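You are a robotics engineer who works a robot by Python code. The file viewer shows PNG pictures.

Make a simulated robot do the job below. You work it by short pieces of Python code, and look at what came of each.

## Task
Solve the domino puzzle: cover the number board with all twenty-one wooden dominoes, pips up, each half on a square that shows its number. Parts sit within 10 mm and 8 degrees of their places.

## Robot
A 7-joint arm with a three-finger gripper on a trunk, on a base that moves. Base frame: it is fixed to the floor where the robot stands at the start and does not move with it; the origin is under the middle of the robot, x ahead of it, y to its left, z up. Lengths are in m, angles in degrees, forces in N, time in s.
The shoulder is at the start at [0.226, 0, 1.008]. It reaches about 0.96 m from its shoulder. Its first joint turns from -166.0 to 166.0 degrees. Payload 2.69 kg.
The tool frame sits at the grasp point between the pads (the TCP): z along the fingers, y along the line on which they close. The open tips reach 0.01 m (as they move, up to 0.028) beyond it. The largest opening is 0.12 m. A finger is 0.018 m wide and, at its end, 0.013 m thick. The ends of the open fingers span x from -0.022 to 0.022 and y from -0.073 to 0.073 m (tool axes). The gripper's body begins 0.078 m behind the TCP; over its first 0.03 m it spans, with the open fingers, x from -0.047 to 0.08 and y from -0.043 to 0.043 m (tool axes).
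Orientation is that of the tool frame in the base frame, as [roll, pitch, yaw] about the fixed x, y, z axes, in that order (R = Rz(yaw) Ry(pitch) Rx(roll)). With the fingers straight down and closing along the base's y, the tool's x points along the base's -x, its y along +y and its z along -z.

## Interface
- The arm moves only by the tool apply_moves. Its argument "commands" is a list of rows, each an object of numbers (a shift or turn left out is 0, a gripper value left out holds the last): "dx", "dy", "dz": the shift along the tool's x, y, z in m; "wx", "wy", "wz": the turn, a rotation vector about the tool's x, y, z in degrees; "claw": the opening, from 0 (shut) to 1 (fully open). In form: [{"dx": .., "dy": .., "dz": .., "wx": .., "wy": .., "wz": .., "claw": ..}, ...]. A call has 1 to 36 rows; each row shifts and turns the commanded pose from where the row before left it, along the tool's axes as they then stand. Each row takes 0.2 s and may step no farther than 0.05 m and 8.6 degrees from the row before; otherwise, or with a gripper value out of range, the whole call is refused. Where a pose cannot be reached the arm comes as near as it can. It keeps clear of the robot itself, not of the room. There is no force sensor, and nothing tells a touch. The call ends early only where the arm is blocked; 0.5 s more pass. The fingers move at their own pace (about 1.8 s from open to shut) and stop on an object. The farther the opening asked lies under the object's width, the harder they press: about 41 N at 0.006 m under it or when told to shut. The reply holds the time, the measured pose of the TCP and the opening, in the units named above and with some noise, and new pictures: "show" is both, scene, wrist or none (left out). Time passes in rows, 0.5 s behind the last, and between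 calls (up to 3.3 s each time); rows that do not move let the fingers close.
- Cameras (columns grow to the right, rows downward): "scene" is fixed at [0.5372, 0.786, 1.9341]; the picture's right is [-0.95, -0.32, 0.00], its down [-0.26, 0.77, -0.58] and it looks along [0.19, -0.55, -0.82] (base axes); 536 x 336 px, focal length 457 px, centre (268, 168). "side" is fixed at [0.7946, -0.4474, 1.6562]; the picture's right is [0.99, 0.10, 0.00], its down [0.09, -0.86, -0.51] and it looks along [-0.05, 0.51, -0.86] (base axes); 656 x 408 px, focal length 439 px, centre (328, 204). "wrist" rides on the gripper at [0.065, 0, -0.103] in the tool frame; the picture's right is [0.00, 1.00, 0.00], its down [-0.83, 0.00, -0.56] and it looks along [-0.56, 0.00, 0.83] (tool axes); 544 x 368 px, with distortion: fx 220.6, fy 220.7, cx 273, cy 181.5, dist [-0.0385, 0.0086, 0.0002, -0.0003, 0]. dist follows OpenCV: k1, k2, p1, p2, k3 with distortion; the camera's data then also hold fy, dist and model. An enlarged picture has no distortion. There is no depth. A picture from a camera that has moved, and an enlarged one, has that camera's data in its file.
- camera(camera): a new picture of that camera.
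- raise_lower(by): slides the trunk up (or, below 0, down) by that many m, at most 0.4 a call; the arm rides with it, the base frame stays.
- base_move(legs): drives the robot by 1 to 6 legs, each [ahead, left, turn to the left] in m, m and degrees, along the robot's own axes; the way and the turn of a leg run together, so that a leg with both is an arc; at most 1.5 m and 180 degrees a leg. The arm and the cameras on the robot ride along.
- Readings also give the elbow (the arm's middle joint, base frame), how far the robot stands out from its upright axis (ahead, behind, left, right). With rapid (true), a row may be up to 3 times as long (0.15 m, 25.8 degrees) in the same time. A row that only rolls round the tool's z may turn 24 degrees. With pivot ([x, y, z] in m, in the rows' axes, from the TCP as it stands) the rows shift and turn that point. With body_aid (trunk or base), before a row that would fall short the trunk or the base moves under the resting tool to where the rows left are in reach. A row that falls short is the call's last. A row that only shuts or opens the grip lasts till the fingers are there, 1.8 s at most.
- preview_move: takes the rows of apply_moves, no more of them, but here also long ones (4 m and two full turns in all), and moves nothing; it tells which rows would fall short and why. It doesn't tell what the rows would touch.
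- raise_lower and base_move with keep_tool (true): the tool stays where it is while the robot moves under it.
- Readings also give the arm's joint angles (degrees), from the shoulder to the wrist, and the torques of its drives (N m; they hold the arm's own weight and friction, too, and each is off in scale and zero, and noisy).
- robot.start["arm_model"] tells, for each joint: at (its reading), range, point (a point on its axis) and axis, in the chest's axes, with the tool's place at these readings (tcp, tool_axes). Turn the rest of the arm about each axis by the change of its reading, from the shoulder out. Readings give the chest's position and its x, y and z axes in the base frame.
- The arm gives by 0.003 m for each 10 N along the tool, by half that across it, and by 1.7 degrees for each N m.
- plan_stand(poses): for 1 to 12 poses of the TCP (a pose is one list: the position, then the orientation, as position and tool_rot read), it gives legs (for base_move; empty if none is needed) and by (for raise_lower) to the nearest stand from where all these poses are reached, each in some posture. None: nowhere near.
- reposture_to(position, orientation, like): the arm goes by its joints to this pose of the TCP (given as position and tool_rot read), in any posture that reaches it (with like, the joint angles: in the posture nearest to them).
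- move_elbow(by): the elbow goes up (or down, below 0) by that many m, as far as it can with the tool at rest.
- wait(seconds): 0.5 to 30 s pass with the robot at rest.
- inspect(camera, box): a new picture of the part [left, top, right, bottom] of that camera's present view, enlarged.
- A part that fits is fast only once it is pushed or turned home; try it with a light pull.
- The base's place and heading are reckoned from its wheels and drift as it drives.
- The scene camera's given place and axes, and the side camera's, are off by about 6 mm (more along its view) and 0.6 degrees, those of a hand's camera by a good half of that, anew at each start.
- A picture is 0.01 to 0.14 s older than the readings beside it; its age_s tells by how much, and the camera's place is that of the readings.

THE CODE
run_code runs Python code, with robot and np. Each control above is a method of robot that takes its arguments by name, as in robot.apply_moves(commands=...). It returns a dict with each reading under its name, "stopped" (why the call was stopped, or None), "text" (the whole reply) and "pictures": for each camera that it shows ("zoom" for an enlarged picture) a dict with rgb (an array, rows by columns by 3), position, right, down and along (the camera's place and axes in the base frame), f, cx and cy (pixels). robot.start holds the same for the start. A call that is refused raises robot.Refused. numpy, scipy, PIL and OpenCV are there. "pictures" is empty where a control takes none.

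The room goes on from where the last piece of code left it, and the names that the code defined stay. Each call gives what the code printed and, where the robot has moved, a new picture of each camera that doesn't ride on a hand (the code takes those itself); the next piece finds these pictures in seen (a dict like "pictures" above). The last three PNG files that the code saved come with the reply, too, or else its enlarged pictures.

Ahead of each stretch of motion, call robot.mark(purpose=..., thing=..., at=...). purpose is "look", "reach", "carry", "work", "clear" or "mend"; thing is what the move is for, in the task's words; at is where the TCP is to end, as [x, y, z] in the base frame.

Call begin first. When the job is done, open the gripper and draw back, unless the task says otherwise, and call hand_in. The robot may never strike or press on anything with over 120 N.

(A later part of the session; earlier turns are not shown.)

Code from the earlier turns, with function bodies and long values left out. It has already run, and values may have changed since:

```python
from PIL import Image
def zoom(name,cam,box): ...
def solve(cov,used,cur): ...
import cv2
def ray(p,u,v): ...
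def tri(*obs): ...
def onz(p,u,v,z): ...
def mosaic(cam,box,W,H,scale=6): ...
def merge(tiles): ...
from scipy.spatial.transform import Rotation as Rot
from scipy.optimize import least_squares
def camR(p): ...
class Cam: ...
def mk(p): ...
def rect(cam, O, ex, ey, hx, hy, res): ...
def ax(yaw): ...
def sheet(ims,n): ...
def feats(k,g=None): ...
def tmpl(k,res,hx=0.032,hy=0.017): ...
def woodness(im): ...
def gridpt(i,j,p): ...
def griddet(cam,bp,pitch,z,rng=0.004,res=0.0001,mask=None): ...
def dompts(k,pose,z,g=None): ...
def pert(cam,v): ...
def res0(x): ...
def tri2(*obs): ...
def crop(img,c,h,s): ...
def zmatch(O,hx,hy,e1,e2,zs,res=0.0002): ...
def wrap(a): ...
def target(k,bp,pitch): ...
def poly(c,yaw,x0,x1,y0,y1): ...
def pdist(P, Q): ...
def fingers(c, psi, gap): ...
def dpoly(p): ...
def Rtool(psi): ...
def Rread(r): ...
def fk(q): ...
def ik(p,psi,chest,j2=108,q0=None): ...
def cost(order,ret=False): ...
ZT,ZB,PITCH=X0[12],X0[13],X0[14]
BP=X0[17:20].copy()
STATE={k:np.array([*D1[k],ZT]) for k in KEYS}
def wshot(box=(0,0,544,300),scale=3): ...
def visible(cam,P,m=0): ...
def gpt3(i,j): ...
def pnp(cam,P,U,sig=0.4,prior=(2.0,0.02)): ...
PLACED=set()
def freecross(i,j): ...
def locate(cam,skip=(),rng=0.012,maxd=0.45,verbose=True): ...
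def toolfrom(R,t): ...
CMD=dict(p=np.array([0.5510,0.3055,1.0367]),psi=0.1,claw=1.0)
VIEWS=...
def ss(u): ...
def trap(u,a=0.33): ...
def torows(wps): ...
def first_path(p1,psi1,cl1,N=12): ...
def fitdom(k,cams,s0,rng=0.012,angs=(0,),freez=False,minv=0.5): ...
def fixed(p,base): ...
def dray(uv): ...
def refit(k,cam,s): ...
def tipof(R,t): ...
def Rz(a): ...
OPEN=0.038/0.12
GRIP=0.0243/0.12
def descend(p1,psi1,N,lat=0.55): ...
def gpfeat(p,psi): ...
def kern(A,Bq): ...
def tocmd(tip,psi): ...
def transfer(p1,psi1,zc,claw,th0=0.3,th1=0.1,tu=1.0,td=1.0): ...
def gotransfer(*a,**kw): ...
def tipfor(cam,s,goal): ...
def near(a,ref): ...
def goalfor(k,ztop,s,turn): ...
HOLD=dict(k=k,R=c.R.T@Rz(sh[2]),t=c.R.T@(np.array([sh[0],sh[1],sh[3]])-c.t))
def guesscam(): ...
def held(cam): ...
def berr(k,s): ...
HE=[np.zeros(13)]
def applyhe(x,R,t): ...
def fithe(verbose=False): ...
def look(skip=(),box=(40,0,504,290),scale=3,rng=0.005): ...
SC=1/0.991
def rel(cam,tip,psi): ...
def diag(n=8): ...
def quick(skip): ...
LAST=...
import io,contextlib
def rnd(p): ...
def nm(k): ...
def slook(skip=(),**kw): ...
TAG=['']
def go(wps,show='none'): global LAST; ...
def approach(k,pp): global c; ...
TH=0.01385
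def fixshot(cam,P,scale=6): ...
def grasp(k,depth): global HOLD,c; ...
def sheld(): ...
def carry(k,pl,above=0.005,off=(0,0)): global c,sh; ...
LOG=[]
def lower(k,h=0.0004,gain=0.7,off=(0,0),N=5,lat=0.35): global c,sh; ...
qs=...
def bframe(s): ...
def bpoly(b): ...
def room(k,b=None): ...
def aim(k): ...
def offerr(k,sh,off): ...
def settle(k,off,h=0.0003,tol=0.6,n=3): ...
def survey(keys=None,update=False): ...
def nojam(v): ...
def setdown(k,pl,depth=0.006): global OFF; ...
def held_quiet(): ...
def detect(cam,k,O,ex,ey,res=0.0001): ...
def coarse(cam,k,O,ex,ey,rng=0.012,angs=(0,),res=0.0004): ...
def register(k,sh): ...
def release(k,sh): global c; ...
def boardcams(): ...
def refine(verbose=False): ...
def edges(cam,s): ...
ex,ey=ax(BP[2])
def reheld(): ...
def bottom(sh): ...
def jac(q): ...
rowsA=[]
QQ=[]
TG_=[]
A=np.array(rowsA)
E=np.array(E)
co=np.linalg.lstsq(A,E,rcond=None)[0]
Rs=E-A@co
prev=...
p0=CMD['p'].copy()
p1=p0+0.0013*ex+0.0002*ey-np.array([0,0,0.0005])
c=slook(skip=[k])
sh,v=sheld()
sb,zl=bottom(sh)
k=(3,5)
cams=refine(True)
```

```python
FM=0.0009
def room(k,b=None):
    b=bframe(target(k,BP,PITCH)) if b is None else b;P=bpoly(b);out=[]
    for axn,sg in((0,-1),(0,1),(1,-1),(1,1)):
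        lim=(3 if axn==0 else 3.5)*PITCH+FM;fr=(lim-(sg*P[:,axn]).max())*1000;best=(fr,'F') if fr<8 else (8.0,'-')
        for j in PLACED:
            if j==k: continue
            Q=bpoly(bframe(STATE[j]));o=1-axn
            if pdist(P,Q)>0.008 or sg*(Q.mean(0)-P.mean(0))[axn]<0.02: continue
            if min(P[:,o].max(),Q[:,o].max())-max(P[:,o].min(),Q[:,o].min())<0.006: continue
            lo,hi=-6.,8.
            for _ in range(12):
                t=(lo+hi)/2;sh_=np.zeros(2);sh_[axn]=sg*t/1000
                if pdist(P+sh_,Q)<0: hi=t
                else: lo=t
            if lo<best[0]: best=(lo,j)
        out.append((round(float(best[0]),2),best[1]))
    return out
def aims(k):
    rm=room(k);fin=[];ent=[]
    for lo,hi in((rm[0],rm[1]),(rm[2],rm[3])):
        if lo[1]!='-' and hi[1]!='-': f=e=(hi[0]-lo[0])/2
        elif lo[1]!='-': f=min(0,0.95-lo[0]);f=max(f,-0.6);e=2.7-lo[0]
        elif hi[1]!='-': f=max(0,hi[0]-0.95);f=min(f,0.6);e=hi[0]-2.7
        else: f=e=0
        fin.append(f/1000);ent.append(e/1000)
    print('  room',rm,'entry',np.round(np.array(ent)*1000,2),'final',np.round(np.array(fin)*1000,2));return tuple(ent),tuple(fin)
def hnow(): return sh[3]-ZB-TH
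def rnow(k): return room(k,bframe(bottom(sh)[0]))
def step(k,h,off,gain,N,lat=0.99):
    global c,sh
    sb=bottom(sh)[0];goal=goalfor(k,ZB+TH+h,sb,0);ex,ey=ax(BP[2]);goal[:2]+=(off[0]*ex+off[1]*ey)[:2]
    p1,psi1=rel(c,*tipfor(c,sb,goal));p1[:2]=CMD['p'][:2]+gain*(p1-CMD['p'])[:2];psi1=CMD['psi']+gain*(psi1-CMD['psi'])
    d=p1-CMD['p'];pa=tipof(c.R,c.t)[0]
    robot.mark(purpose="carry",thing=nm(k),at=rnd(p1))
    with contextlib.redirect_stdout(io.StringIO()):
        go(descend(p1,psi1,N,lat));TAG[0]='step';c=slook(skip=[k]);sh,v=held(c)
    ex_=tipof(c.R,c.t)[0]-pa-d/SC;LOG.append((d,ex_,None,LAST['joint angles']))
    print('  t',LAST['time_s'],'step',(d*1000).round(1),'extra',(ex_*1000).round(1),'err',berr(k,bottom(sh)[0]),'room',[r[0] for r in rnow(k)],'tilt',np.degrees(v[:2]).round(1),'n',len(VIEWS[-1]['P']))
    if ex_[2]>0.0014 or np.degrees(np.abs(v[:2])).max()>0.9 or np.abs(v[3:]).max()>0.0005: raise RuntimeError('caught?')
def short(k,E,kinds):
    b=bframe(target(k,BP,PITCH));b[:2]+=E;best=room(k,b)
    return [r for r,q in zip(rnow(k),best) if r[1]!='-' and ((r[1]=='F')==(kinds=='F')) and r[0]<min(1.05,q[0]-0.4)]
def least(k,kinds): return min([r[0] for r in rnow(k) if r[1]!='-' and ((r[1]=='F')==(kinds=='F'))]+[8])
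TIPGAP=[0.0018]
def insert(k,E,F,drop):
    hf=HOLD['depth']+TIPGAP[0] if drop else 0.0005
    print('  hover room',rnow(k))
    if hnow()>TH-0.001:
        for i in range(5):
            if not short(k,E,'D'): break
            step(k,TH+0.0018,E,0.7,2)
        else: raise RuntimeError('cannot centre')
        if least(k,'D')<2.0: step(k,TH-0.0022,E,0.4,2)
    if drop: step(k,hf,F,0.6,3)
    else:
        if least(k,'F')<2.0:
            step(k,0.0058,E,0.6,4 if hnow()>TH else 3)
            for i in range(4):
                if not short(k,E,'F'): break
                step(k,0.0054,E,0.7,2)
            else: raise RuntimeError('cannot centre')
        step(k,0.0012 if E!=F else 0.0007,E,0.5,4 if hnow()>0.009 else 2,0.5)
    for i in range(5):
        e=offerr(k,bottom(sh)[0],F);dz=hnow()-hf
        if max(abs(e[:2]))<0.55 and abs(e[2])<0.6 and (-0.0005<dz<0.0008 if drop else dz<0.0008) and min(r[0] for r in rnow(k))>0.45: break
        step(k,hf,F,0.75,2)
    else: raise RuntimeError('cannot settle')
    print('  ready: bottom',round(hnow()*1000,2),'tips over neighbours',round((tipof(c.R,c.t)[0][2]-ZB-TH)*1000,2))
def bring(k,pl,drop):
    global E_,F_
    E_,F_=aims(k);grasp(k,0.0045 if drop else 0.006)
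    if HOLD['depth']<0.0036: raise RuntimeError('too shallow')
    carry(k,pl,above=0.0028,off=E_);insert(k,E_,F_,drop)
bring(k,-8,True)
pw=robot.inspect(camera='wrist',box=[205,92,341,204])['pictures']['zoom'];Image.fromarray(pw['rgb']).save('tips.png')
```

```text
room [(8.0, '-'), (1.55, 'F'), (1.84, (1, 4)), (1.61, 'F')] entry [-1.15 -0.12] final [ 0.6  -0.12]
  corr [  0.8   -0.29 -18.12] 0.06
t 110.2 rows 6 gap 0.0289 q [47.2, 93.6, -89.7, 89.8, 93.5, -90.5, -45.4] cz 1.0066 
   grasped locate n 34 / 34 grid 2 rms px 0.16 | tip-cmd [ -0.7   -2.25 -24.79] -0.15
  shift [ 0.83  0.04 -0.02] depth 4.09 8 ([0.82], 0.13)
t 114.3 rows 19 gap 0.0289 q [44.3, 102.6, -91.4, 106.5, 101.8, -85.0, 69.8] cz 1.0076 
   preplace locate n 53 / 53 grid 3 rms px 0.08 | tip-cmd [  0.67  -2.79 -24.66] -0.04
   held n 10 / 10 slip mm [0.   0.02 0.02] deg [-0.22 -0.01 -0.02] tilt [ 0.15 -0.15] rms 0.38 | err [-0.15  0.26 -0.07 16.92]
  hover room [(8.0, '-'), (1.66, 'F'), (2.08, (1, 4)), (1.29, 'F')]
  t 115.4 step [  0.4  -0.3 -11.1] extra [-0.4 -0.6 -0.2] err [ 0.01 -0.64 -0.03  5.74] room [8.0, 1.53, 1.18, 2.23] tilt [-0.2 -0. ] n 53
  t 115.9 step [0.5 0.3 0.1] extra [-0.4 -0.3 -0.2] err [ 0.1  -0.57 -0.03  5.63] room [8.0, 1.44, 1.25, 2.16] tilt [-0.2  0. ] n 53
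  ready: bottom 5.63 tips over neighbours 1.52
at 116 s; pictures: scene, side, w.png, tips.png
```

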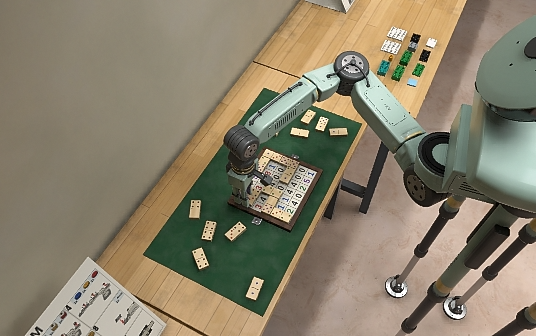

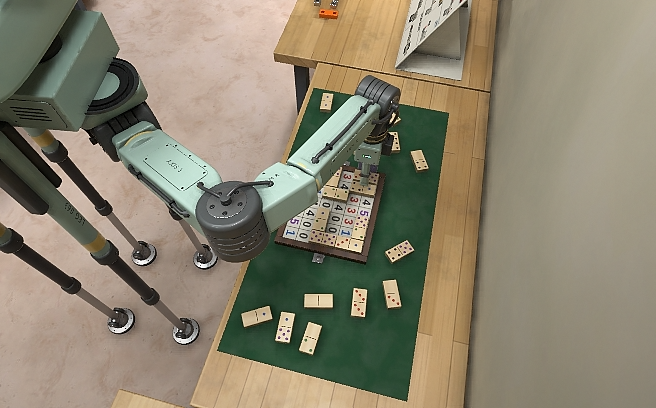

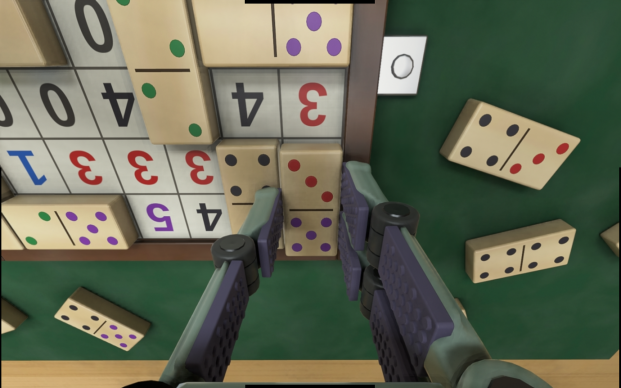

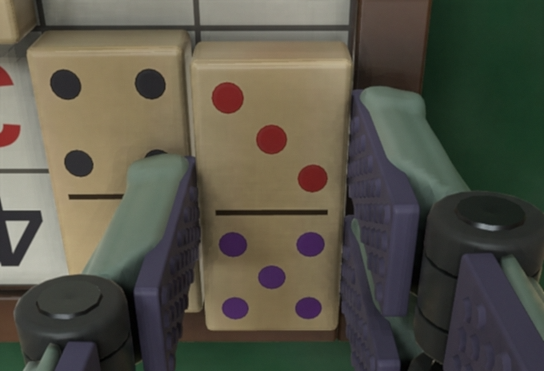

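```python
s=release(k,sh)
print('neighbour',berr((1,4),fitdom((1,4),[c],STATE[1,4],rng=0.003,minv=0.2)[0]))
```

```text
t 116.5 rows 1 gap 0.0378 q [44.3, 101.7, -92.3, 106.8, 100.6, -84.4, 69.9] cz 1.0076 
   released locate n 50 / 53 grid 3 rms px 0.08 | tip-cmd [ -0.1   -3.7  -24.93] -0.07
  placed (3, 5) err [ 0.42 -0.78  0.27 -0.08] 10 ([0.97], 0.04)
neighbour [-0.68 -2.22  0.27  0.04]
at 117 s; pictures: scene, side, w.png
```

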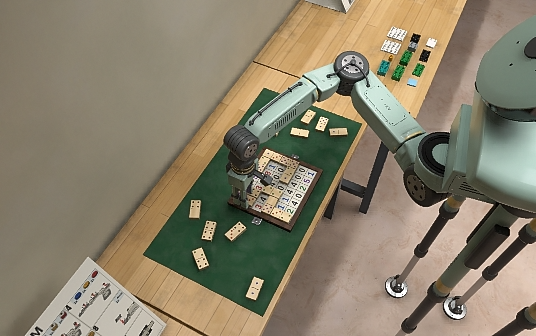

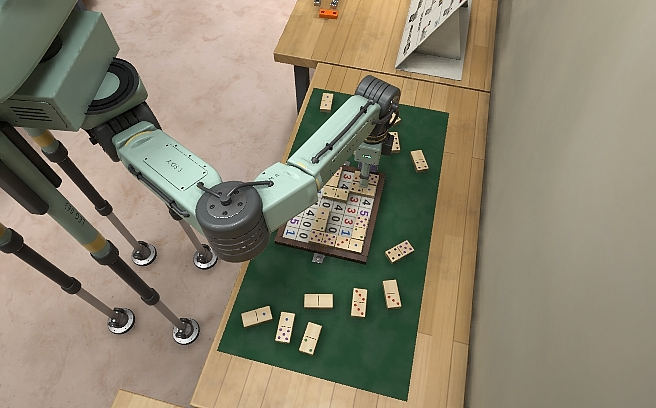

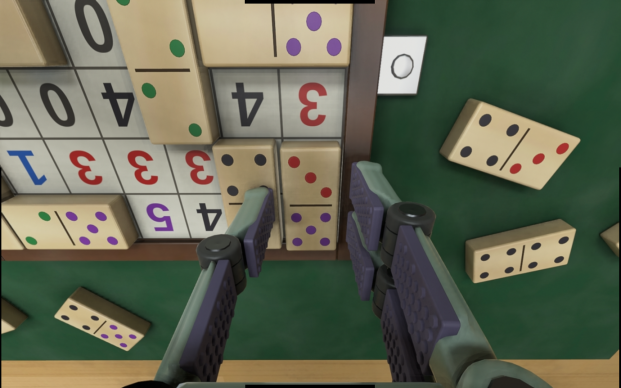

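```python
STATE[1,4]=fitdom((1,4),[c],STATE[1,4],rng=0.003,minv=0.2)[0]
z0=tipof(c.R,c.t)[0][2];print((z0-ZB-TH)*1000)
p1=CMD['p']-np.array([0,0,0.0015])
robot.mark(purpose="mend",thing="domino 1-4",at=rnd(p1))
go([(p1,CMD['psi'],OPEN),(p1,CMD['psi'],OPEN),(p1,CMD['psi'],0.0335/0.12)])
TAG[0]='nudge';c=slook(skip=[(1,4)]);VIEWS.pop();print('tips',(tipof(c.R,c.t)[0][2]-ZB-TH)*1000)
for j in[(1,4),(3,5)]: print(j,berr(j,fitdom(j,[c],STATE[j],rng=0.003,minv=0.2)[0]))
```

```text
1.5573601080232387
t 117.4 rows 3 gap 0.0335 q [44.2, 101.7, -92.4, 106.8, 100.5, -84.4, 70.1] cz 1.0076 
   nudge locate n 60 / 60 grid 3 rms px 0.09 | tip-cmd [ -0.4   -3.18 -23.49] -0.1
tips 1.494060323187248
(1, 4) [-0.92 -0.02  0.31  0.04]
(3, 5) [ 0.38 -0.78  0.25  0.  ]
at 117 s; pictures: scene, side, w.png
```

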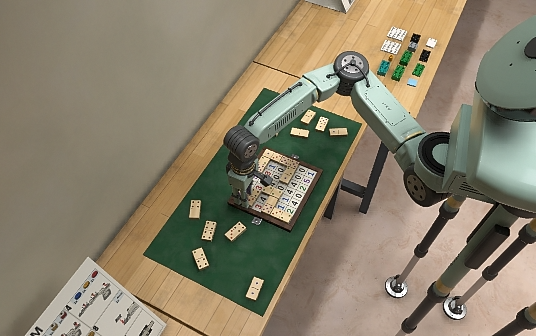

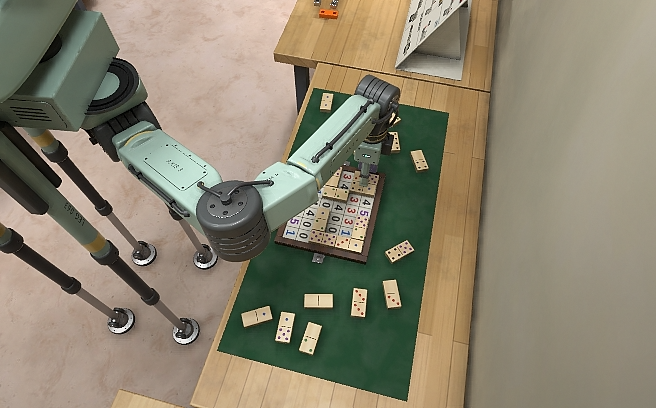

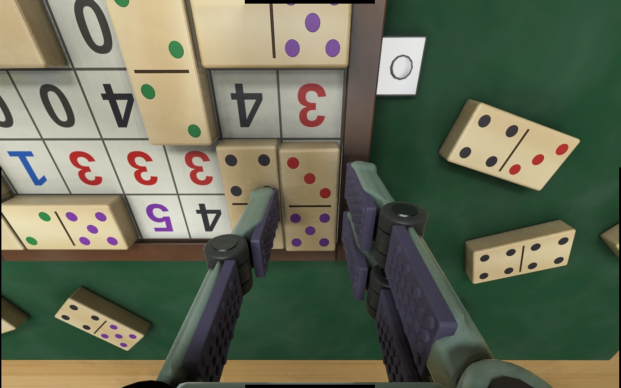

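```python
p0=CMD['p'].copy();p1=p0+0.0016*ex
robot.mark(purpose="mend",thing="domino 1-4",at=rnd(p1))
go([((p0+p1)/2,CMD['psi'],CMD['claw']),(p1,CMD['psi'],CMD['claw'])])
for j in[(1,4),(3,5)]: STATE[j]=fitdom(j,[c],STATE[j],rng=0.003,minv=0.2)[0]
TAG[0]='nudge';c=slook(skip=[(1,4)]);VIEWS.pop()
for j in[(1,4),(3,5)]: STATE[j]=fitdom(j,[c],STATE[j],rng=0.003,minv=0.2)[0];print(j,berr(j,STATE[j]))
```

```text
t 118.0 rows 2 gap 0.0328 q [44.1, 101.6, -92.4, 106.5, 100.5, -84.5, 69.9] cz 1.0076 
   nudge locate n 60 / 60 grid 3 rms px 0.08 | tip-cmd [ -0.9   -3.06 -23.46] -0.07
(1, 4) [0.18 0.12 0.33 0.04]
(3, 5) [ 0.38 -0.78  0.26  0.  ]
at 118 s; pictures: scene, side, w.png
```

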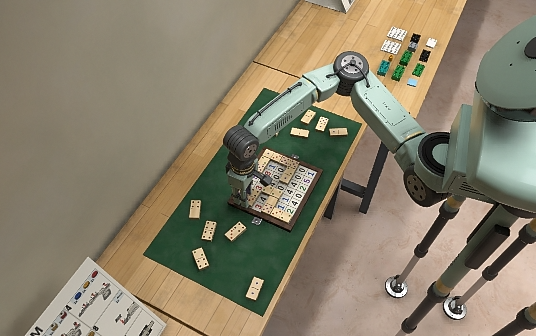

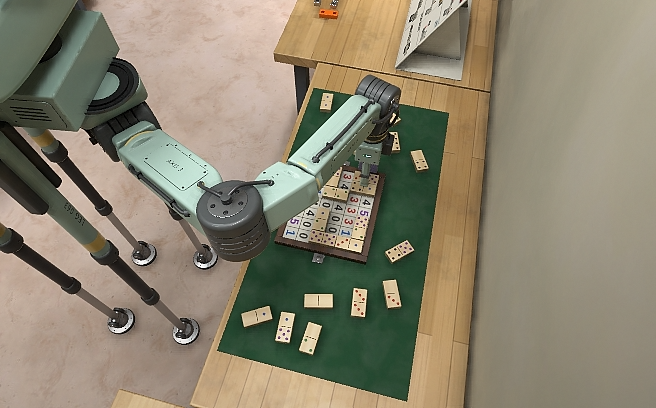

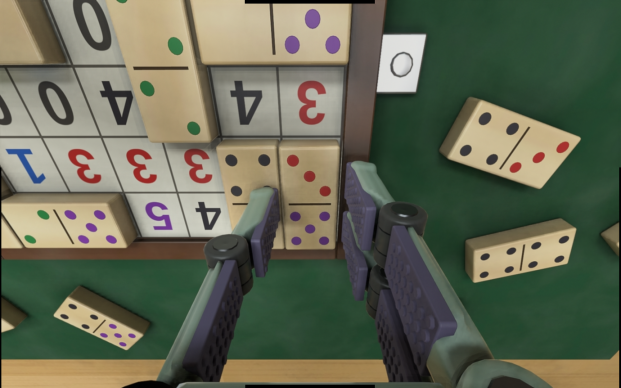

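```python
_transfer=transfer
def transfer(p1,psi1,zc,claw,**kw):
    w=_transfer(p1,psi1,zc,claw,**kw)
    return [(p,ps,CMD['claw'] if i<3 else cl) for i,(p,ps,cl) in enumerate(w)]
TIPGAP[0]=0.0030
def bring(k,pl,drop):
    global E_,F_
    E_,F_=aims(k);grasp(k,0.0038 if drop else 0.0055)
    if HOLD['depth']<0.0026: raise RuntimeError('too shallow')
    carry(k,pl,above=0.0028,off=E_);insert(k,E_,F_,drop)
k=(2,4);approach(k,-47);refine();bring(k,82,False)
```

```text
t 121.0 rows 12 gap 0.0379 q [9.0, 102.2, -98.7, 76.8, 103.7, -84.6, 112.7] cz 1.0073 
   pregrasp locate n 32 / 32 grid 0 rms px 0.29 | tip-cmd [  0.27  -4.41 -24.15] 0.21
  seen (2, 4) [ 0.28  0.11 -0.11] 8 ([0.92], 0.14)
  refine: (1, 4) moved [ 0.3  -0.29 -0.03]
  room [(1.61, 'F'), (8.0, '-'), (8.0, '-'), (1.89, (2, 3))] entry [ 1.09 -0.81] final [-0.6  0.6]
  corr [ -0.82  -0.74 -20.76] -0.21
t 123.1 rows 6 gap 0.0288 q [9.2, 100.5, -99.5, 77.6, 102.2, -83.3, 113.7] cz 1.0073 
   grasped locate n 18 / 18 grid 0 rms px 0.05 | tip-cmd [ -0.04  -5.4  -24.29] -0.02
  shift [-0.72 -0.54 -0.1 ] depth 5.83 6 ([0.8], 0.5)
t 128.1 rows 23 gap 0.0288 q [58.6, 95.0, -82.5, 133.8, 98.8, -91.7, -6.4] cz 1.0087 
   preplace locate n 42 / 42 grid 3 rms px 0.1 | tip-cmd [  1.59  -3.4  -25.04] 0.2
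   held n 6 / 8 slip mm [-0.11  0.08 -0.23] deg [-0.02  0.03 -0.15] tilt [-0.05 -0.04] rms 0.58 | err [ 1.45 -0.87  0.15 16.38]
  hover room [(2.97, 'F'), (8.0, '-'), (8.0, '-'), (2.72, (2, 3))]
  t 129.1 step [ -0.2   0.1 -15.3] extra [-0.6  0.8  0.7] err [ 0.58 -0.16  0.12  1.95] room [2.12, 8.0, 8.0, 2.03] tilt [0. 0.] n 38
  t 129.8 step [-0.8  0.7 -1.5] extra [-0.3 -0.9 -0.6] err [-0.46 -0.52  0.14 -0.13] room [1.08, 8.0, 8.0, 2.38] tilt [-0.  0.] n 39
  t 130.7 step [0.  0.9 0.6] extra [-0.3  0.1  0.4] err [-0.86  0.38 -0.42  0.86] room [0.53, 8.0, 8.0, 1.48] tilt [-0.  0.] n 39
  ready: bottom 0.86 tips over neighbours -4.76
at 131 s; pictures: scene, side, w.png
```

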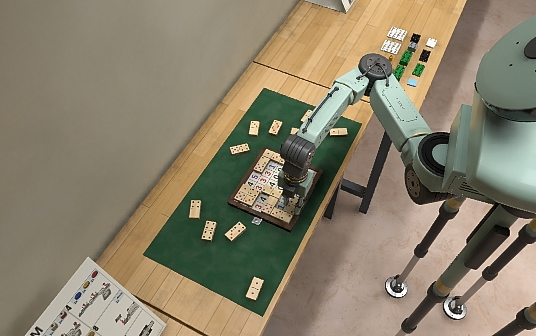

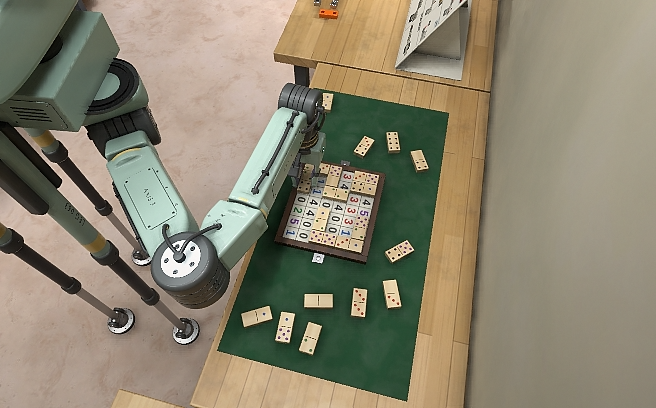

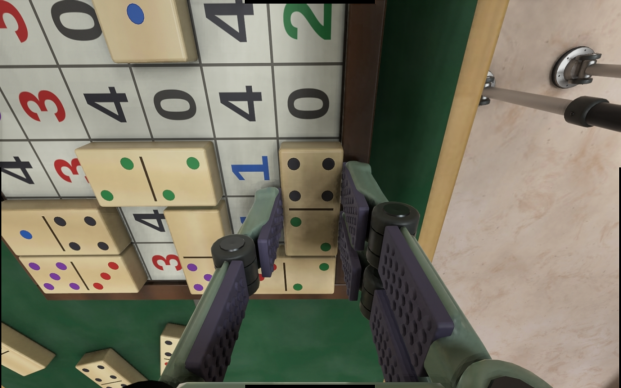

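```python
s=release(k,sh)
k=(1,1);approach(k,87);refine();bring(k,82,True)
```

```text
t 131.2 rows 1 gap 0.0377 q [58.4, 93.8, -84.8, 134.4, 96.4, -90.8, -5.2] cz 1.0087 
   released locate n 38 / 38 grid 3 rms px 0.11 | tip-cmd [  0.84  -3.23 -24.45] -0.1
  placed (2, 4) err [-0.61  0.63 -0.34 -0.24] 7 ([0.93], 0.18)
t 134.3 rows 13 gap 0.0377 q [11.6, 97.7, -89.1, 106.7, 97.8, -88.6, 7.7] cz 1.0086 

Traceback (most recent call last):
  File "code15", line 37, in locate
    c,e,sd=pnp(cam,P,U);keep=e<max(1.0,3*np.median(e))
           ~~~^^^^^^^^^
  File "code15", line 14, in pnp
    s=least_squares(f,np.zeros(6),loss='soft_l1',x_scale=[1,1,1,.2,.2,.2]);c=pert(cam,s.x);e=np.linalg.norm(c.proj(P)-U,axis=1)
  File "code15", line 13, in f
    return np.r_[((pert(cam,v).proj(P)-U)/sig).ravel(),v[:3]/np.radians(prior[0]),v[3:]/prior[1]]
                   ~~~~~~~~~~~~~~~~^^^
  File "code6", line 9, in proj
    Y=(np.asarray(X,float)-s.t)@s.R
       ~~~~~~~~~~~~~~~~~~~^~~~
ValueError: operands could not be broadcast together with shapes (0,) (3,)
at 134 s; pictures: scene, side, w.png
```

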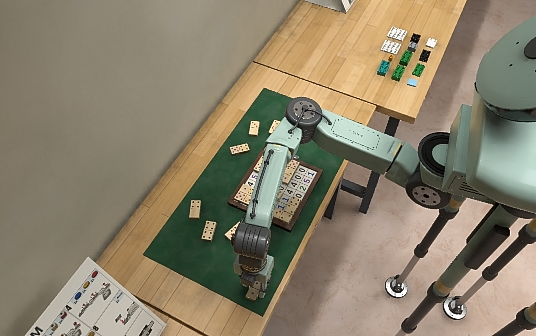

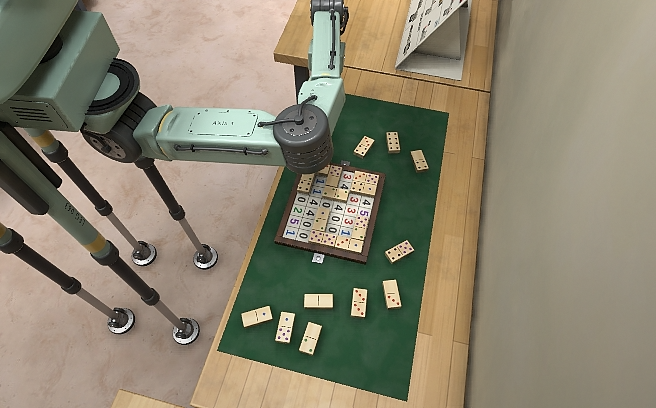

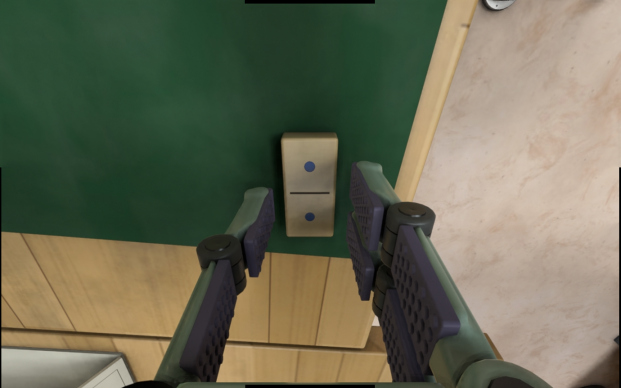

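```python
def look_self(k):
    w=wshot((170,60,374,230),4);c0=mk(w)
    Image.fromarray(cv2.resize(w['rgb'],None,fx=0.45,fy=0.45,interpolation=cv2.INTER_AREA)).save('w.png')
    R,t=applyhe(HE[0],c0.R,c0.t);p,ps,_=tipof(R,t);t=t+(CMD['p']-tocmd(p,ps)[0])/SC
    g=Cam(R,t,c0.f,c0.cx,c0.cy,c0.rgb);cam=g;s=STATE[k];F=dompts(k,s,s[3])
    for it in range(4):
        O=np.array([s[0],s[1],s[3]]);e1,e2=ax(s[2])
        if it==0:
            v,O,e1,e2=coarse(cam,k,O,e1,e2,rng=0.006)
            if v<0.55: raise RuntimeError('domino not where it was')
        o=detect(cam,k,O,e1,e2);ii=list(o)
        if len(o)<2: raise RuntimeError('domino not seen')
        f=lambda v:np.r_[((pert(g,v).proj(F[ii])-np.array([o[i] for i in ii]))/0.15).ravel(),v[:3]/np.radians([0.1,0.1,2]),v[3:]/[0.004,0.004,0.0005]]
        x=least_squares(f,np.zeros(6),x_scale=[.01,.01,.01,.001,.001,.001]).x;cam=pert(g,x)
    print('  ',TAG[0],'self look n',len(o),'vs model mm',(x[3:]*1000).round(2),'yaw',np.degrees(x[2]).round(2))
    if np.abs(x[3:5]).max()>0.003: raise RuntimeError('domino moved?')
    return cam
_slook=slook
def slook(skip=(),**kw):
    if TAG[0] in('pregrasp','grasped'):
        try:
            with contextlib.redirect_stdout(io.StringIO()): cam=_slook(skip=skip,**kw)
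            P=VIEWS[-1]['P']
            if len(P)>=10 and np.linalg.svd(P[:,:2]-P[:,:2].mean(0),compute_uv=False)[0]/np.sqrt(len(P))>0.025:
                print('  ',TAG[0],'n',len(P),'tip-cmd',((tipof(cam.R,cam.t)[0]-CMD['p'])*1000).round(2));return cam
            VIEWS.pop()
        except (ValueError,RuntimeError,IndexError): pass
        return look_self(skip[0])
    return _slook(skip=skip,**kw)
TAG[0]='pregrasp';c=slook(skip=[k]);refine();bring(k,82,True)
```

```text
pregrasp self look n 4 vs model mm [-0.79  0.1   0.35] yaw -0.02
  refine: 
  room [(1.85, (2, 4)), (1.23, (0, 5)), (8.0, '-'), (1.89, (2, 3))] entry [-0.31 -0.81] final [-0.31  0.6 ]
  corr [  0.79  -0.15 -18.34] -0.0
t 136.5 rows 6 gap 0.0288 q [11.6, 96.1, -90.6, 107.1, 95.9, -87.5, 7.9] cz 1.0085 
   grasped self look n 4 vs model mm [-0.89 -0.15  0.22] yaw -0.08
  shift [ 0. -0.  0.] depth 3.91 4 ([0.74], 0.03)
t 139.8 rows 14 gap 0.0288 q [57.4, 95.1, -83.1, 128.6, 98.4, -91.9, -10.3] cz 1.0063 
   preplace locate n 42 / 42 grid 3 rms px 0.15 | tip-cmd [  1.44  -3.23 -26.23] 0.2
   held n 4 / 4 slip mm [ 0.01  0.01 -0.  ] deg [-0.12 -0.03  0.06] tilt [-0.05  0.01] rms 0.29 | err [ 0.45 -0.79  0.26 15.18]
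  hover room [(2.21, (2, 4)), (0.76, (0, 5)), (8.0, '-'), (2.6, (2, 3))]
  t 140.2 step [-0.6  0.1  0.5] extra [-0.8  0.5  0.6] err [-0.89 -0.4   0.27 16.28] room [0.83, 2.13, 8.0, 2.22] tilt [-0.1 -0.1] n 42
  t 140.7 step [ 0.4 -0.3 -0.6] extra [-0.4  0.5  0.5] err [-0.91 -0.25 -0.21 16.2 ] room [1.05, 2.1, 8.0, 2.14] tilt [-0.1 -0. ] n 42
  t 141.4 step [ 0.2 -0.3 -4.6] extra [-0.  -0.7 -0.4] err [-0.6  -1.16 -0.22 11.28] room [1.37, 1.79, 8.0, 3.05] tilt [-0.1 -0. ] n 42
  t 142.2 step [ 0.3  1.  -4.4] extra [ 0.4 -0.1  0.5] err [-0.   -0.19 -0.21  7.4 ] room [1.96, 1.19, 8.0, 2.08] tilt [-0.1 -0. ] n 44
  t 142.9 step [-0.1  0.6 -0.5] extra [ 0.8  0.7 -0.5] err [0.42 1.16 0.24 6.42] room [2.15, 0.81, 8.0, 0.68] tilt [-0.1 -0. ] n 43
  t 143.4 step [-0.6 -0.3  0.5] extra [-0.4 -0.   0.4] err [-0.47  0.65  0.28  7.27] room [1.24, 1.7, 8.0, 1.17] tilt [-0.1 -0. ] n 44
  ready: bottom 7.27 tips over neighbours 3.36
at 143 s; pictures: scene, side, w.png
```

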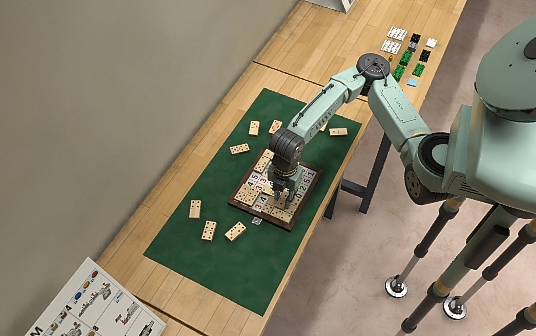

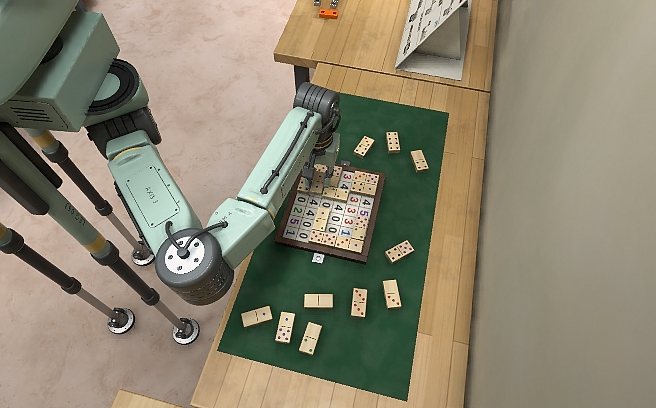

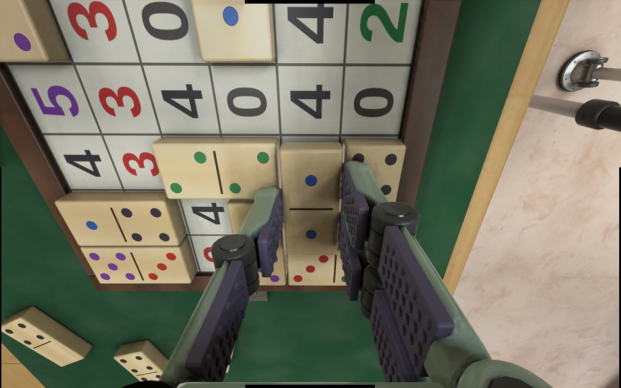

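```python
def okfinal(k,F,drop):
    rm=rnow(k);e=berr(k,bottom(sh)[0]);bad=[]
    for (cl,who),axn,sg in zip(rm,(0,0,1,1),(-1,1,-1,1)):
        if who=='-':
            if sg*e[axn]>(0.55 if F[axn]==0 else 0.3): bad.append(axn)
        elif cl<(0.55 if who=='F' and drop else 0.2): bad.append(axn)
    return not bad and abs(e[2])<0.7
def insert(k,E,F,drop):
    hf=HOLD['depth']+TIPGAP[0] if drop else 0.0005
    print('  hover room',rnow(k))
    if hnow()>TH-0.001:
        for i in range(5):
            if not short(k,E,'D'): break
            step(k,min(max(hnow(),TH+0.0012),TH+0.002),E,0.6,2)
        else: raise RuntimeError('cannot centre')
        if least(k,'D')<2.0: step(k,TH-0.0024,E,0.4,2)
    if drop: step(k,hf,F,0.75,3)
    else:
        if least(k,'F')<2.0:
            step(k,0.0058,E,0.6,4 if hnow()>TH else 3)
            for i in range(4):
                if not short(k,E,'F'): break
                step(k,min(hnow(),0.0056),E,0.6,2)
            else: raise RuntimeError('cannot centre')
        if any(r[1]=='F' for r in rnow(k)) and E!=F: step(k,0.0018,E,0.4,4 if hnow()>0.009 else 2,0.5)
        else: step(k,0.0008,F,0.7,4 if hnow()>0.009 else 2)
    for i in range(5):
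        dz=hnow()-hf;zok=(-0.0007<dz<0.001) if drop else dz<0.0008
        if okfinal(k,F,drop) and zok: break
        step(k,hnow() if zok else hf,F,0.75,2)
    else: raise RuntimeError('cannot settle')
    print('  ready: bottom',round(hnow()*1000,2),'tips over neighbours',round((tipof(c.R,c.t)[0][2]-ZB-TH)*1000-1.5,2))
def bring(k,pl,drop):
    global E_,F_
    E_,F_=aims(k);grasp(k,0.0036 if drop else 0.0055)
    if HOLD['depth']<0.0024: raise RuntimeError('too shallow')
    carry(k,pl,above=0.003,off=E_);insert(k,E_,F_,drop)
s=release(k,sh)
k=(4,5);approach(k,35);refine();bring(k,-98,False)
```

```text
t 144.2 rows 1 gap 0.038 q [57.2, 94.4, -84.1, 129.0, 97.2, -91.5, -9.5] cz 1.0063 
   released locate n 45 / 45 grid 3 rms px 0.13 | tip-cmd [  1.01  -2.53 -24.9 ] -0.1
  placed (1, 1) err [0.61 0.93 1.15 0.  ] 4 ([0.88], 0.15)
t 147.1 rows 12 gap 0.038 q [53.0, 94.3, -88.3, 85.9, 94.3, -92.1, -2.5] cz 1.0099 
   pregrasp n 18 tip-cmd [ -0.59  -0.65 -24.54]
  seen (4, 5) [ 0.03 -0.    0.04] 11 ([0.89], 0.1)
  refine: (2, 4) moved [-0.29  0.12  0.72]
  room [(8.0, '-'), (1.61, 'F'), (1.57, (2, 5)), (1.24, (1, 4))] entry [-1.09 -0.17] final [ 0.6  -0.17]
  corr [  0.06  -0.51 -20.05] -0.09
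t 149.4 rows 6 gap 0.0286 q [53.2, 92.5, -89.4, 86.2, 92.6, -90.9, -2.5] cz 1.0099 
   grasped n 11 tip-cmd [ -1.24  -1.54 -24.39]
  shift [ 0.33 -0.28  0.21] depth 5.53 8 ([0.76], 0.08)
t 154.5 rows 23 gap 0.0286 q [53.5, 104.5, -92.8, 107.0, 103.2, -83.1, 150.8] cz 1.0082 
   preplace locate n 53 / 53 grid 3 rms px 0.12 | tip-cmd [ -0.2   -2.82 -24.26] -0.04
   held n 10 / 11 slip mm [0.01 0.03 0.  ] deg [-0.28 -0.05  0.  ] tilt [-0.1  -0.36] rms 0.74 | err [-1.04 -0.44 -0.22 17.16]
  hover room [(8.0, '-'), (2.55, 'F'), (1.19, (2, 5)), (1.58, (1, 4))]
  t 155.3 step [-0.   0.1 -5.8] extra [ 0.1  0.  -0.4] err [-0.95 -0.26 -0.28 11.04] room [8.0, 2.42, 1.32, 1.42] tilt [-0.3 -0.1] n 49
  t 156.3 step [-0.1  0.  -9.3] extra [-0.6  0.4 -0.2] err [-1.69  0.05  0.23  1.59] room [8.0, 3.18, 1.57, 1.23] tilt [-0.3 -0.1] n 51
  t 157.0 step [ 1.7 -0.4 -1.1] extra [ 0.7 -0.2 -0.1] err [ 0.79 -0.22  0.2   0.44] room [8.0, 0.72, 1.31, 1.51] tilt [-0.3 -0.1] n 50
  ready: bottom 0.44 tips over neighbours -6.56
at 157 s; pictures: scene, side, w.png
```

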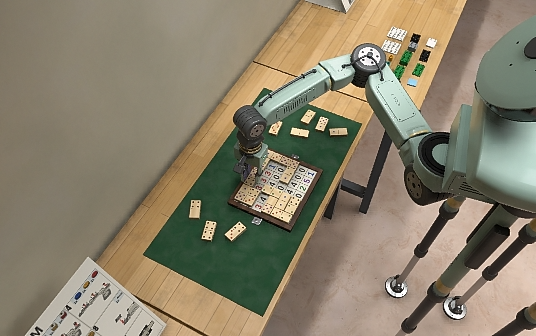

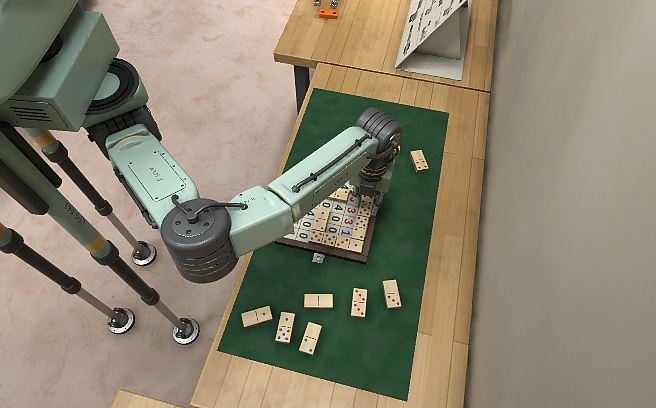

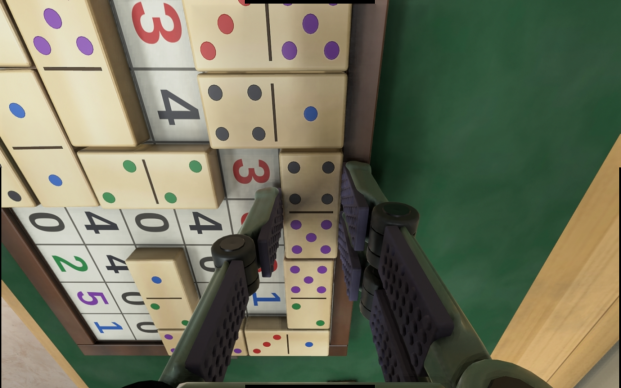

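```python
s=release(k,sh)
_aims=aims
def aims(k):
    E,F=_aims(k)
    if k==(0,3): E=F=(F[0],-0.0004)
    return E,F
def okfinal(k,F,drop):
    rm=rnow(k);e=berr(k,bottom(sh)[0]);bad=[]
    for n_,((cl,who),axn,sg) in enumerate(zip(rm,(0,0,1,1),(-1,1,-1,1))):
        if who=='-':
            both=rm[n_^1][1]=='-'
            if (sg*(e[axn]-F[axn]*1000)>0.5) if both else (sg*e[axn]>0.3): bad.append(axn)
        elif cl<(0.55 if who=='F' and drop else 0.2): bad.append(axn)
    return not bad and abs(e[2])<0.7
k=(0,3);approach(k,-78);refine();bring(k,-8,False)
```

```text
t 157.8 rows 1 gap 0.0379 q [53.1, 103.0, -94.2, 107.0, 101.4, -82.1, 151.1] cz 1.0082 
   released locate n 51 / 51 grid 3 rms px 0.12 | tip-cmd [ -0.06  -2.43 -24.82] -0.15
  placed (4, 5) err [ 0.73 -0.07 -0.16 -0.14] 11 ([0.96], 0.09)
t 160.7 rows 12 gap 0.0379 q [61.2, 99.2, -93.4, 82.6, 99.4, -87.9, 98.8] cz 1.0062 
   pregrasp n 13 tip-cmd [ -0.4   -1.83 -23.87]
  seen (0, 3) [-0.07  0.01  0.18] 5 ([0.96], 0.07)
  refine: 
  room [(1.64, (1, 2)), (0.64, (2, 5)), (8.0, '-'), (8.0, '-')] entry [-0.5  0. ] final [-0.5  0. ]
  corr [ -0.18   1.28 -20.47] 0.17
t 162.8 rows 6 gap 0.029 q [61.0, 98.1, -95.3, 83.0, 98.6, -85.9, 98.6] cz 1.0059 
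   grasped n 12 tip-cmd [  0.11  -1.66 -24.47]
  shift [0.45 0.35 0.23] depth 6.28 5 ([0.84], 0.13)
t 166.4 rows 16 gap 0.029 q [63.8, 99.1, -87.0, 117.0, 99.4, -88.6, 61.5] cz 1.0063 
   preplace locate n 67 / 67 grid 0 rms px 0.12 | tip-cmd [  0.63  -2.1  -24.54] 0.06
   held n 4 / 5 slip mm [-0.    0.01  0.03] deg [-0.29 -0.   -0.1 ] tilt [-0.09 -0.28] rms 0.36 | err [-0.63 -0.27 -0.21 17.22]
  hover room [(0.93, (1, 2)), (1.32, (2, 5)), (8.0, '-'), (8.0, '-')]
  t 167.3 step [ 0.1 -0.1 -5.8] extra [ 0.1 -0.1  0.4] err [-0.47 -0.41 -0.21 11.82] room [1.12, 1.13, 8.0, 8.0] tilt [-0.3 -0. ] n 67
  t 168.5 step [ -0.    0.  -11.1] extra [-0.8  0.   0.4] err [-1.31 -0.49 -0.21  1.16] room [0.27, 1.98, 8.0, 8.0] tilt [-0.3 -0. ] n 69
  ready: bottom 1.16 tips over neighbours -6.65
at 169 s; pictures: scene, side, w.png
```

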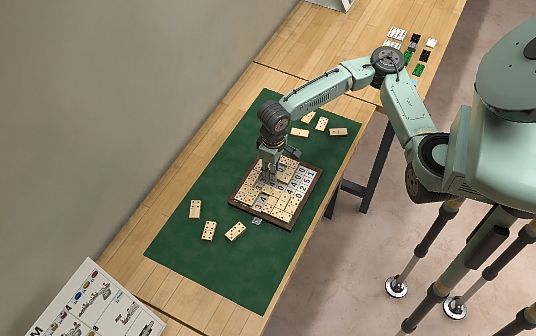

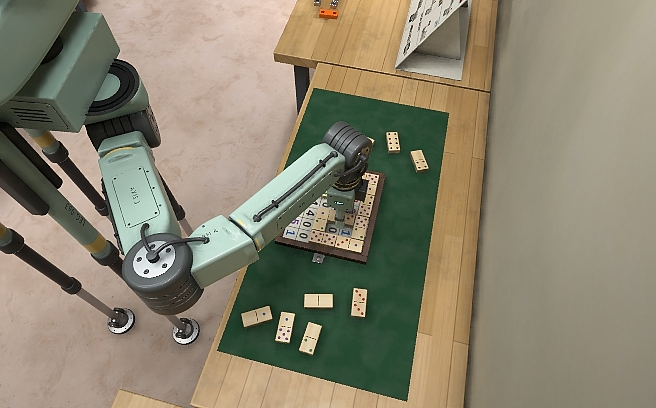

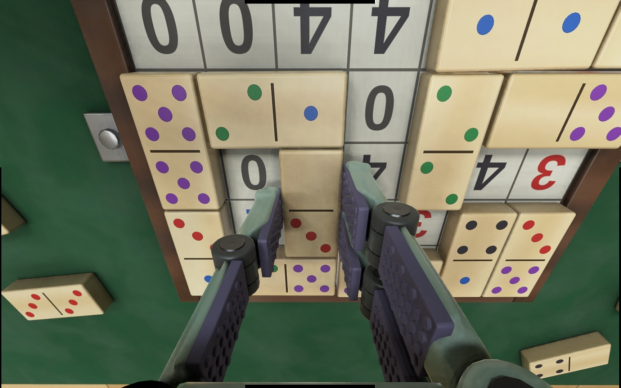

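```python
s=release(k,sh)
k=(0,1);approach(k,23);refine();bring(k,-8,True)
```

```text
t 169.3 rows 1 gap 0.0381 q [63.8, 97.8, -88.7, 117.5, 97.5, -87.6, 61.8] cz 1.0063 
   released locate n 70 / 70 grid 0 rms px 0.13 | tip-cmd [  0.11  -2.11 -23.87] -0.18
  placed (0, 3) err [-1.17 -0.46 -0.05  0.14] 5 ([0.96], 0.1)
t 172.4 rows 13 gap 0.0381 q [107.0, 91.1, -82.8, 125.0, 95.3, -95.2, -4.3] cz 1.0037 
   pregrasp self look n 3 vs model mm [ 0.25  0.54 -0.15] yaw -0.45
  seen (0, 1) [ 0.01 -0.01  0.04] 3 ([0.91], 0.18)
  refine: 
  room [(1.46, (1, 2)), (0.59, (2, 5)), (1.94, (5, 5)), (0.94, (0, 3))] entry [-0.44 -0.5 ] final [-0.44 -0.5 ]
  corr [ -0.46   0.06 -17.59] 0.38
t 174.9 rows 6 gap 0.0288 q [107.1, 89.7, -85.6, 125.4, 92.5, -93.8, -4.8] cz 1.0097 
   grasped self look n 3 vs model mm [-0.13  2.78  0.27] yaw -1.83
  shift [-0.   -0.01  0.09] depth 3.09 3 ([0.78], 0.41)
t 178.1 rows 13 gap 0.0288 q [67.6, 98.6, -86.8, 116.8, 99.0, -89.2, 58.8] cz 1.0093 
   preplace locate n 61 / 61 grid 0 rms px 0.11 | tip-cmd [  1.46  -2.21 -24.11] 0.11
   held n 3 / 3 slip mm [0.03 0.37 0.  ] deg [-0.14  0.04 -1.14] tilt [-0.12 -0.39] rms 0.43 | err [ 0.6  -0.31 -0.97 16.95]
  hover room [(1.81, (1, 2)), (-0.16, (2, 5)), (1.24, (1, 3)), (0.82, (0, 3))]
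  t 178.7 step [-0.6  0.  -1.1] extra [-0.6  0.6 -0.4] err [-0.67  0.03 -0.49 15.49] room [0.67, 1.22, 1.89, 0.66] tilt [-0.2  0.1] n 61
  t 179.5 step [ 0.1 -0.3 -0. ] extra [-0.1  0.4 -0.1] err [-0.68  0.05 -0.05 15.42] room [0.77, 1.28, 1.99, 0.86] tilt [-0.2  0. ] n 61
  t 179.9 step [ 0.1 -0.4 -0. ] extra [ 0.3 -0.6 -0.1] err [-0.19 -0.84  0.03 15.33] room [1.28, 0.77, 1.1, 1.79] tilt [-0.1  0.1] n 60
  t 180.7 step [-0.1  0.2 -3.9] extra [-0.1 -0.2 -0.9] err [-0.34 -0.94  0.03 10.54] room [1.13, 0.92, 1.0, 1.9] tilt [-0.2  0. ] n 58
  t 181.6 step [-0.   0.3 -4.5] extra [-0.1  0.   0.6] err [-0.53 -0.61  0.04  6.72] room [0.94, 1.11, 1.32, 1.56] tilt [-0.2  0.1] n 58
  ready: bottom 6.72 tips over neighbours 2.13
at 182 s; pictures: scene, side, w.png
```

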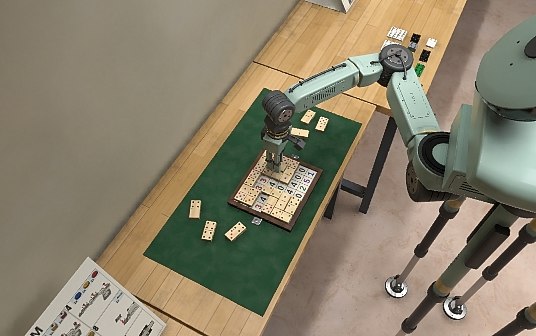

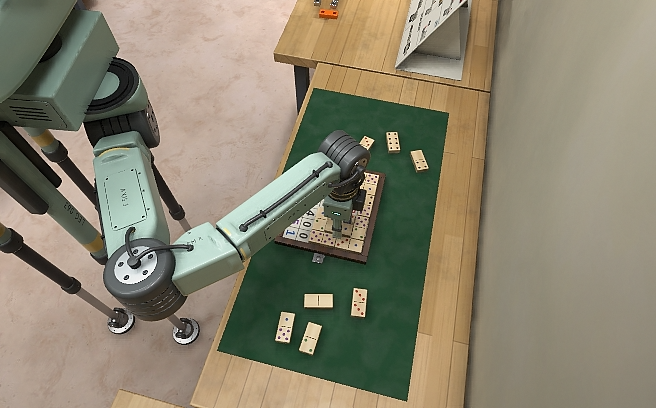

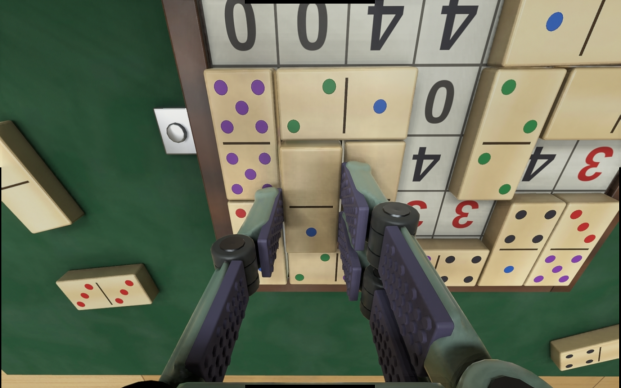

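```python
INH=[]
def inhand():
    p,ps,Rm=tipof(c.R,c.t);d=Rm.T@(np.array([sh[0],sh[1],sh[3]])-p);a=(sh[2]-ps+90)%180-90
    INH.append((d[1],a));print('  in hand mm',(d*1000).round(2),'deg',round(a,2))
inhand()
s=release(k,sh)
k=(1,5);approach(k,87);refine();bring(k,-98,False);inhand()
```

```text
in hand mm [ 0.56 -0.06 -3.08] deg 0.24
t 182.4 rows 1 gap 0.0381 q [67.7, 97.6, -87.8, 117.3, 97.7, -88.7, 58.0] cz 1.0093 
   released locate n 62 / 62 grid 0 rms px 0.1 | tip-cmd [  0.91  -2.22 -24.92] 0.25
  placed (0, 1) err [ 0.08 -1.23  0.4   0.  ] 3 ([0.93], 0.03)
t 186.5 rows 18 gap 0.0381 q [97.3, 89.1, -82.3, 114.4, 92.3, -97.2, -69.4] cz 1.0064 
   pregrasp n 12 tip-cmd [  2.87  -0.06 -24.84]
  seen (1, 5) [ 0.08 -0.02  0.  ] 7 ([0.88], 0.14)
  refine: 
  room [(1.61, 'F'), (8.0, '-'), (1.55, 'F'), (8.0, '-')] entry [1.09 1.15] final [-0.6 -0.6]
  corr [ -1.64  -0.18 -20.03] 0.18
t 188.7 rows 6 gap 0.0287 q [97.8, 87.8, -84.7, 115.1, 90.1, -95.6, -70.0] cz 1.0087 
   grasped n 12 tip-cmd [  2.67   0.17 -23.78]
  shift [-0.16 -0.23  0.37] depth 4.62 6 ([0.75], 0.15)
t 194.9 rows 29 gap 0.0287 q [81.0, 107.6, -86.8, 136.1, 104.7, -79.7, 152.5] cz 1.0078 
   preplace locate n 40 / 40 grid 1 rms px 0.08 | tip-cmd [  1.98  -2.08 -25.77] 0.14
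   held n 7 / 8 slip mm [-0.19 -0.2  -0.29] deg [-1.01  0.11  0.41] tilt [-0.26 -1.12] rms 3.58 | err [ 1.53  0.91  0.38 15.35]
  hover room [(2.97, 'F'), (8.0, '-'), (2.33, 'F'), (8.0, '-')]
  t 196.0 step [ -0.2   0.1 -13.7] extra [-0.5 -0.3  0.7] err [0.86 0.66 0.29 2.58] room [2.32, 8.0, 2.14, 8.0] tilt [-0.9  0.1] n 36
  t 196.6 step [-1.2 -0.8 -2.1] extra [0.2 0.3 0.6] err [-0.06  0.1  -0.26  1.07] room [1.41, 8.0, 1.59, 8.0] tilt [-0.8  0. ] n 37
  ready: bottom 1.07 tips over neighbours -4.8
  in hand mm [ 0.31  0.03 -4.37] deg 0.33
at 197 s; pictures: scene, side, w.png
```

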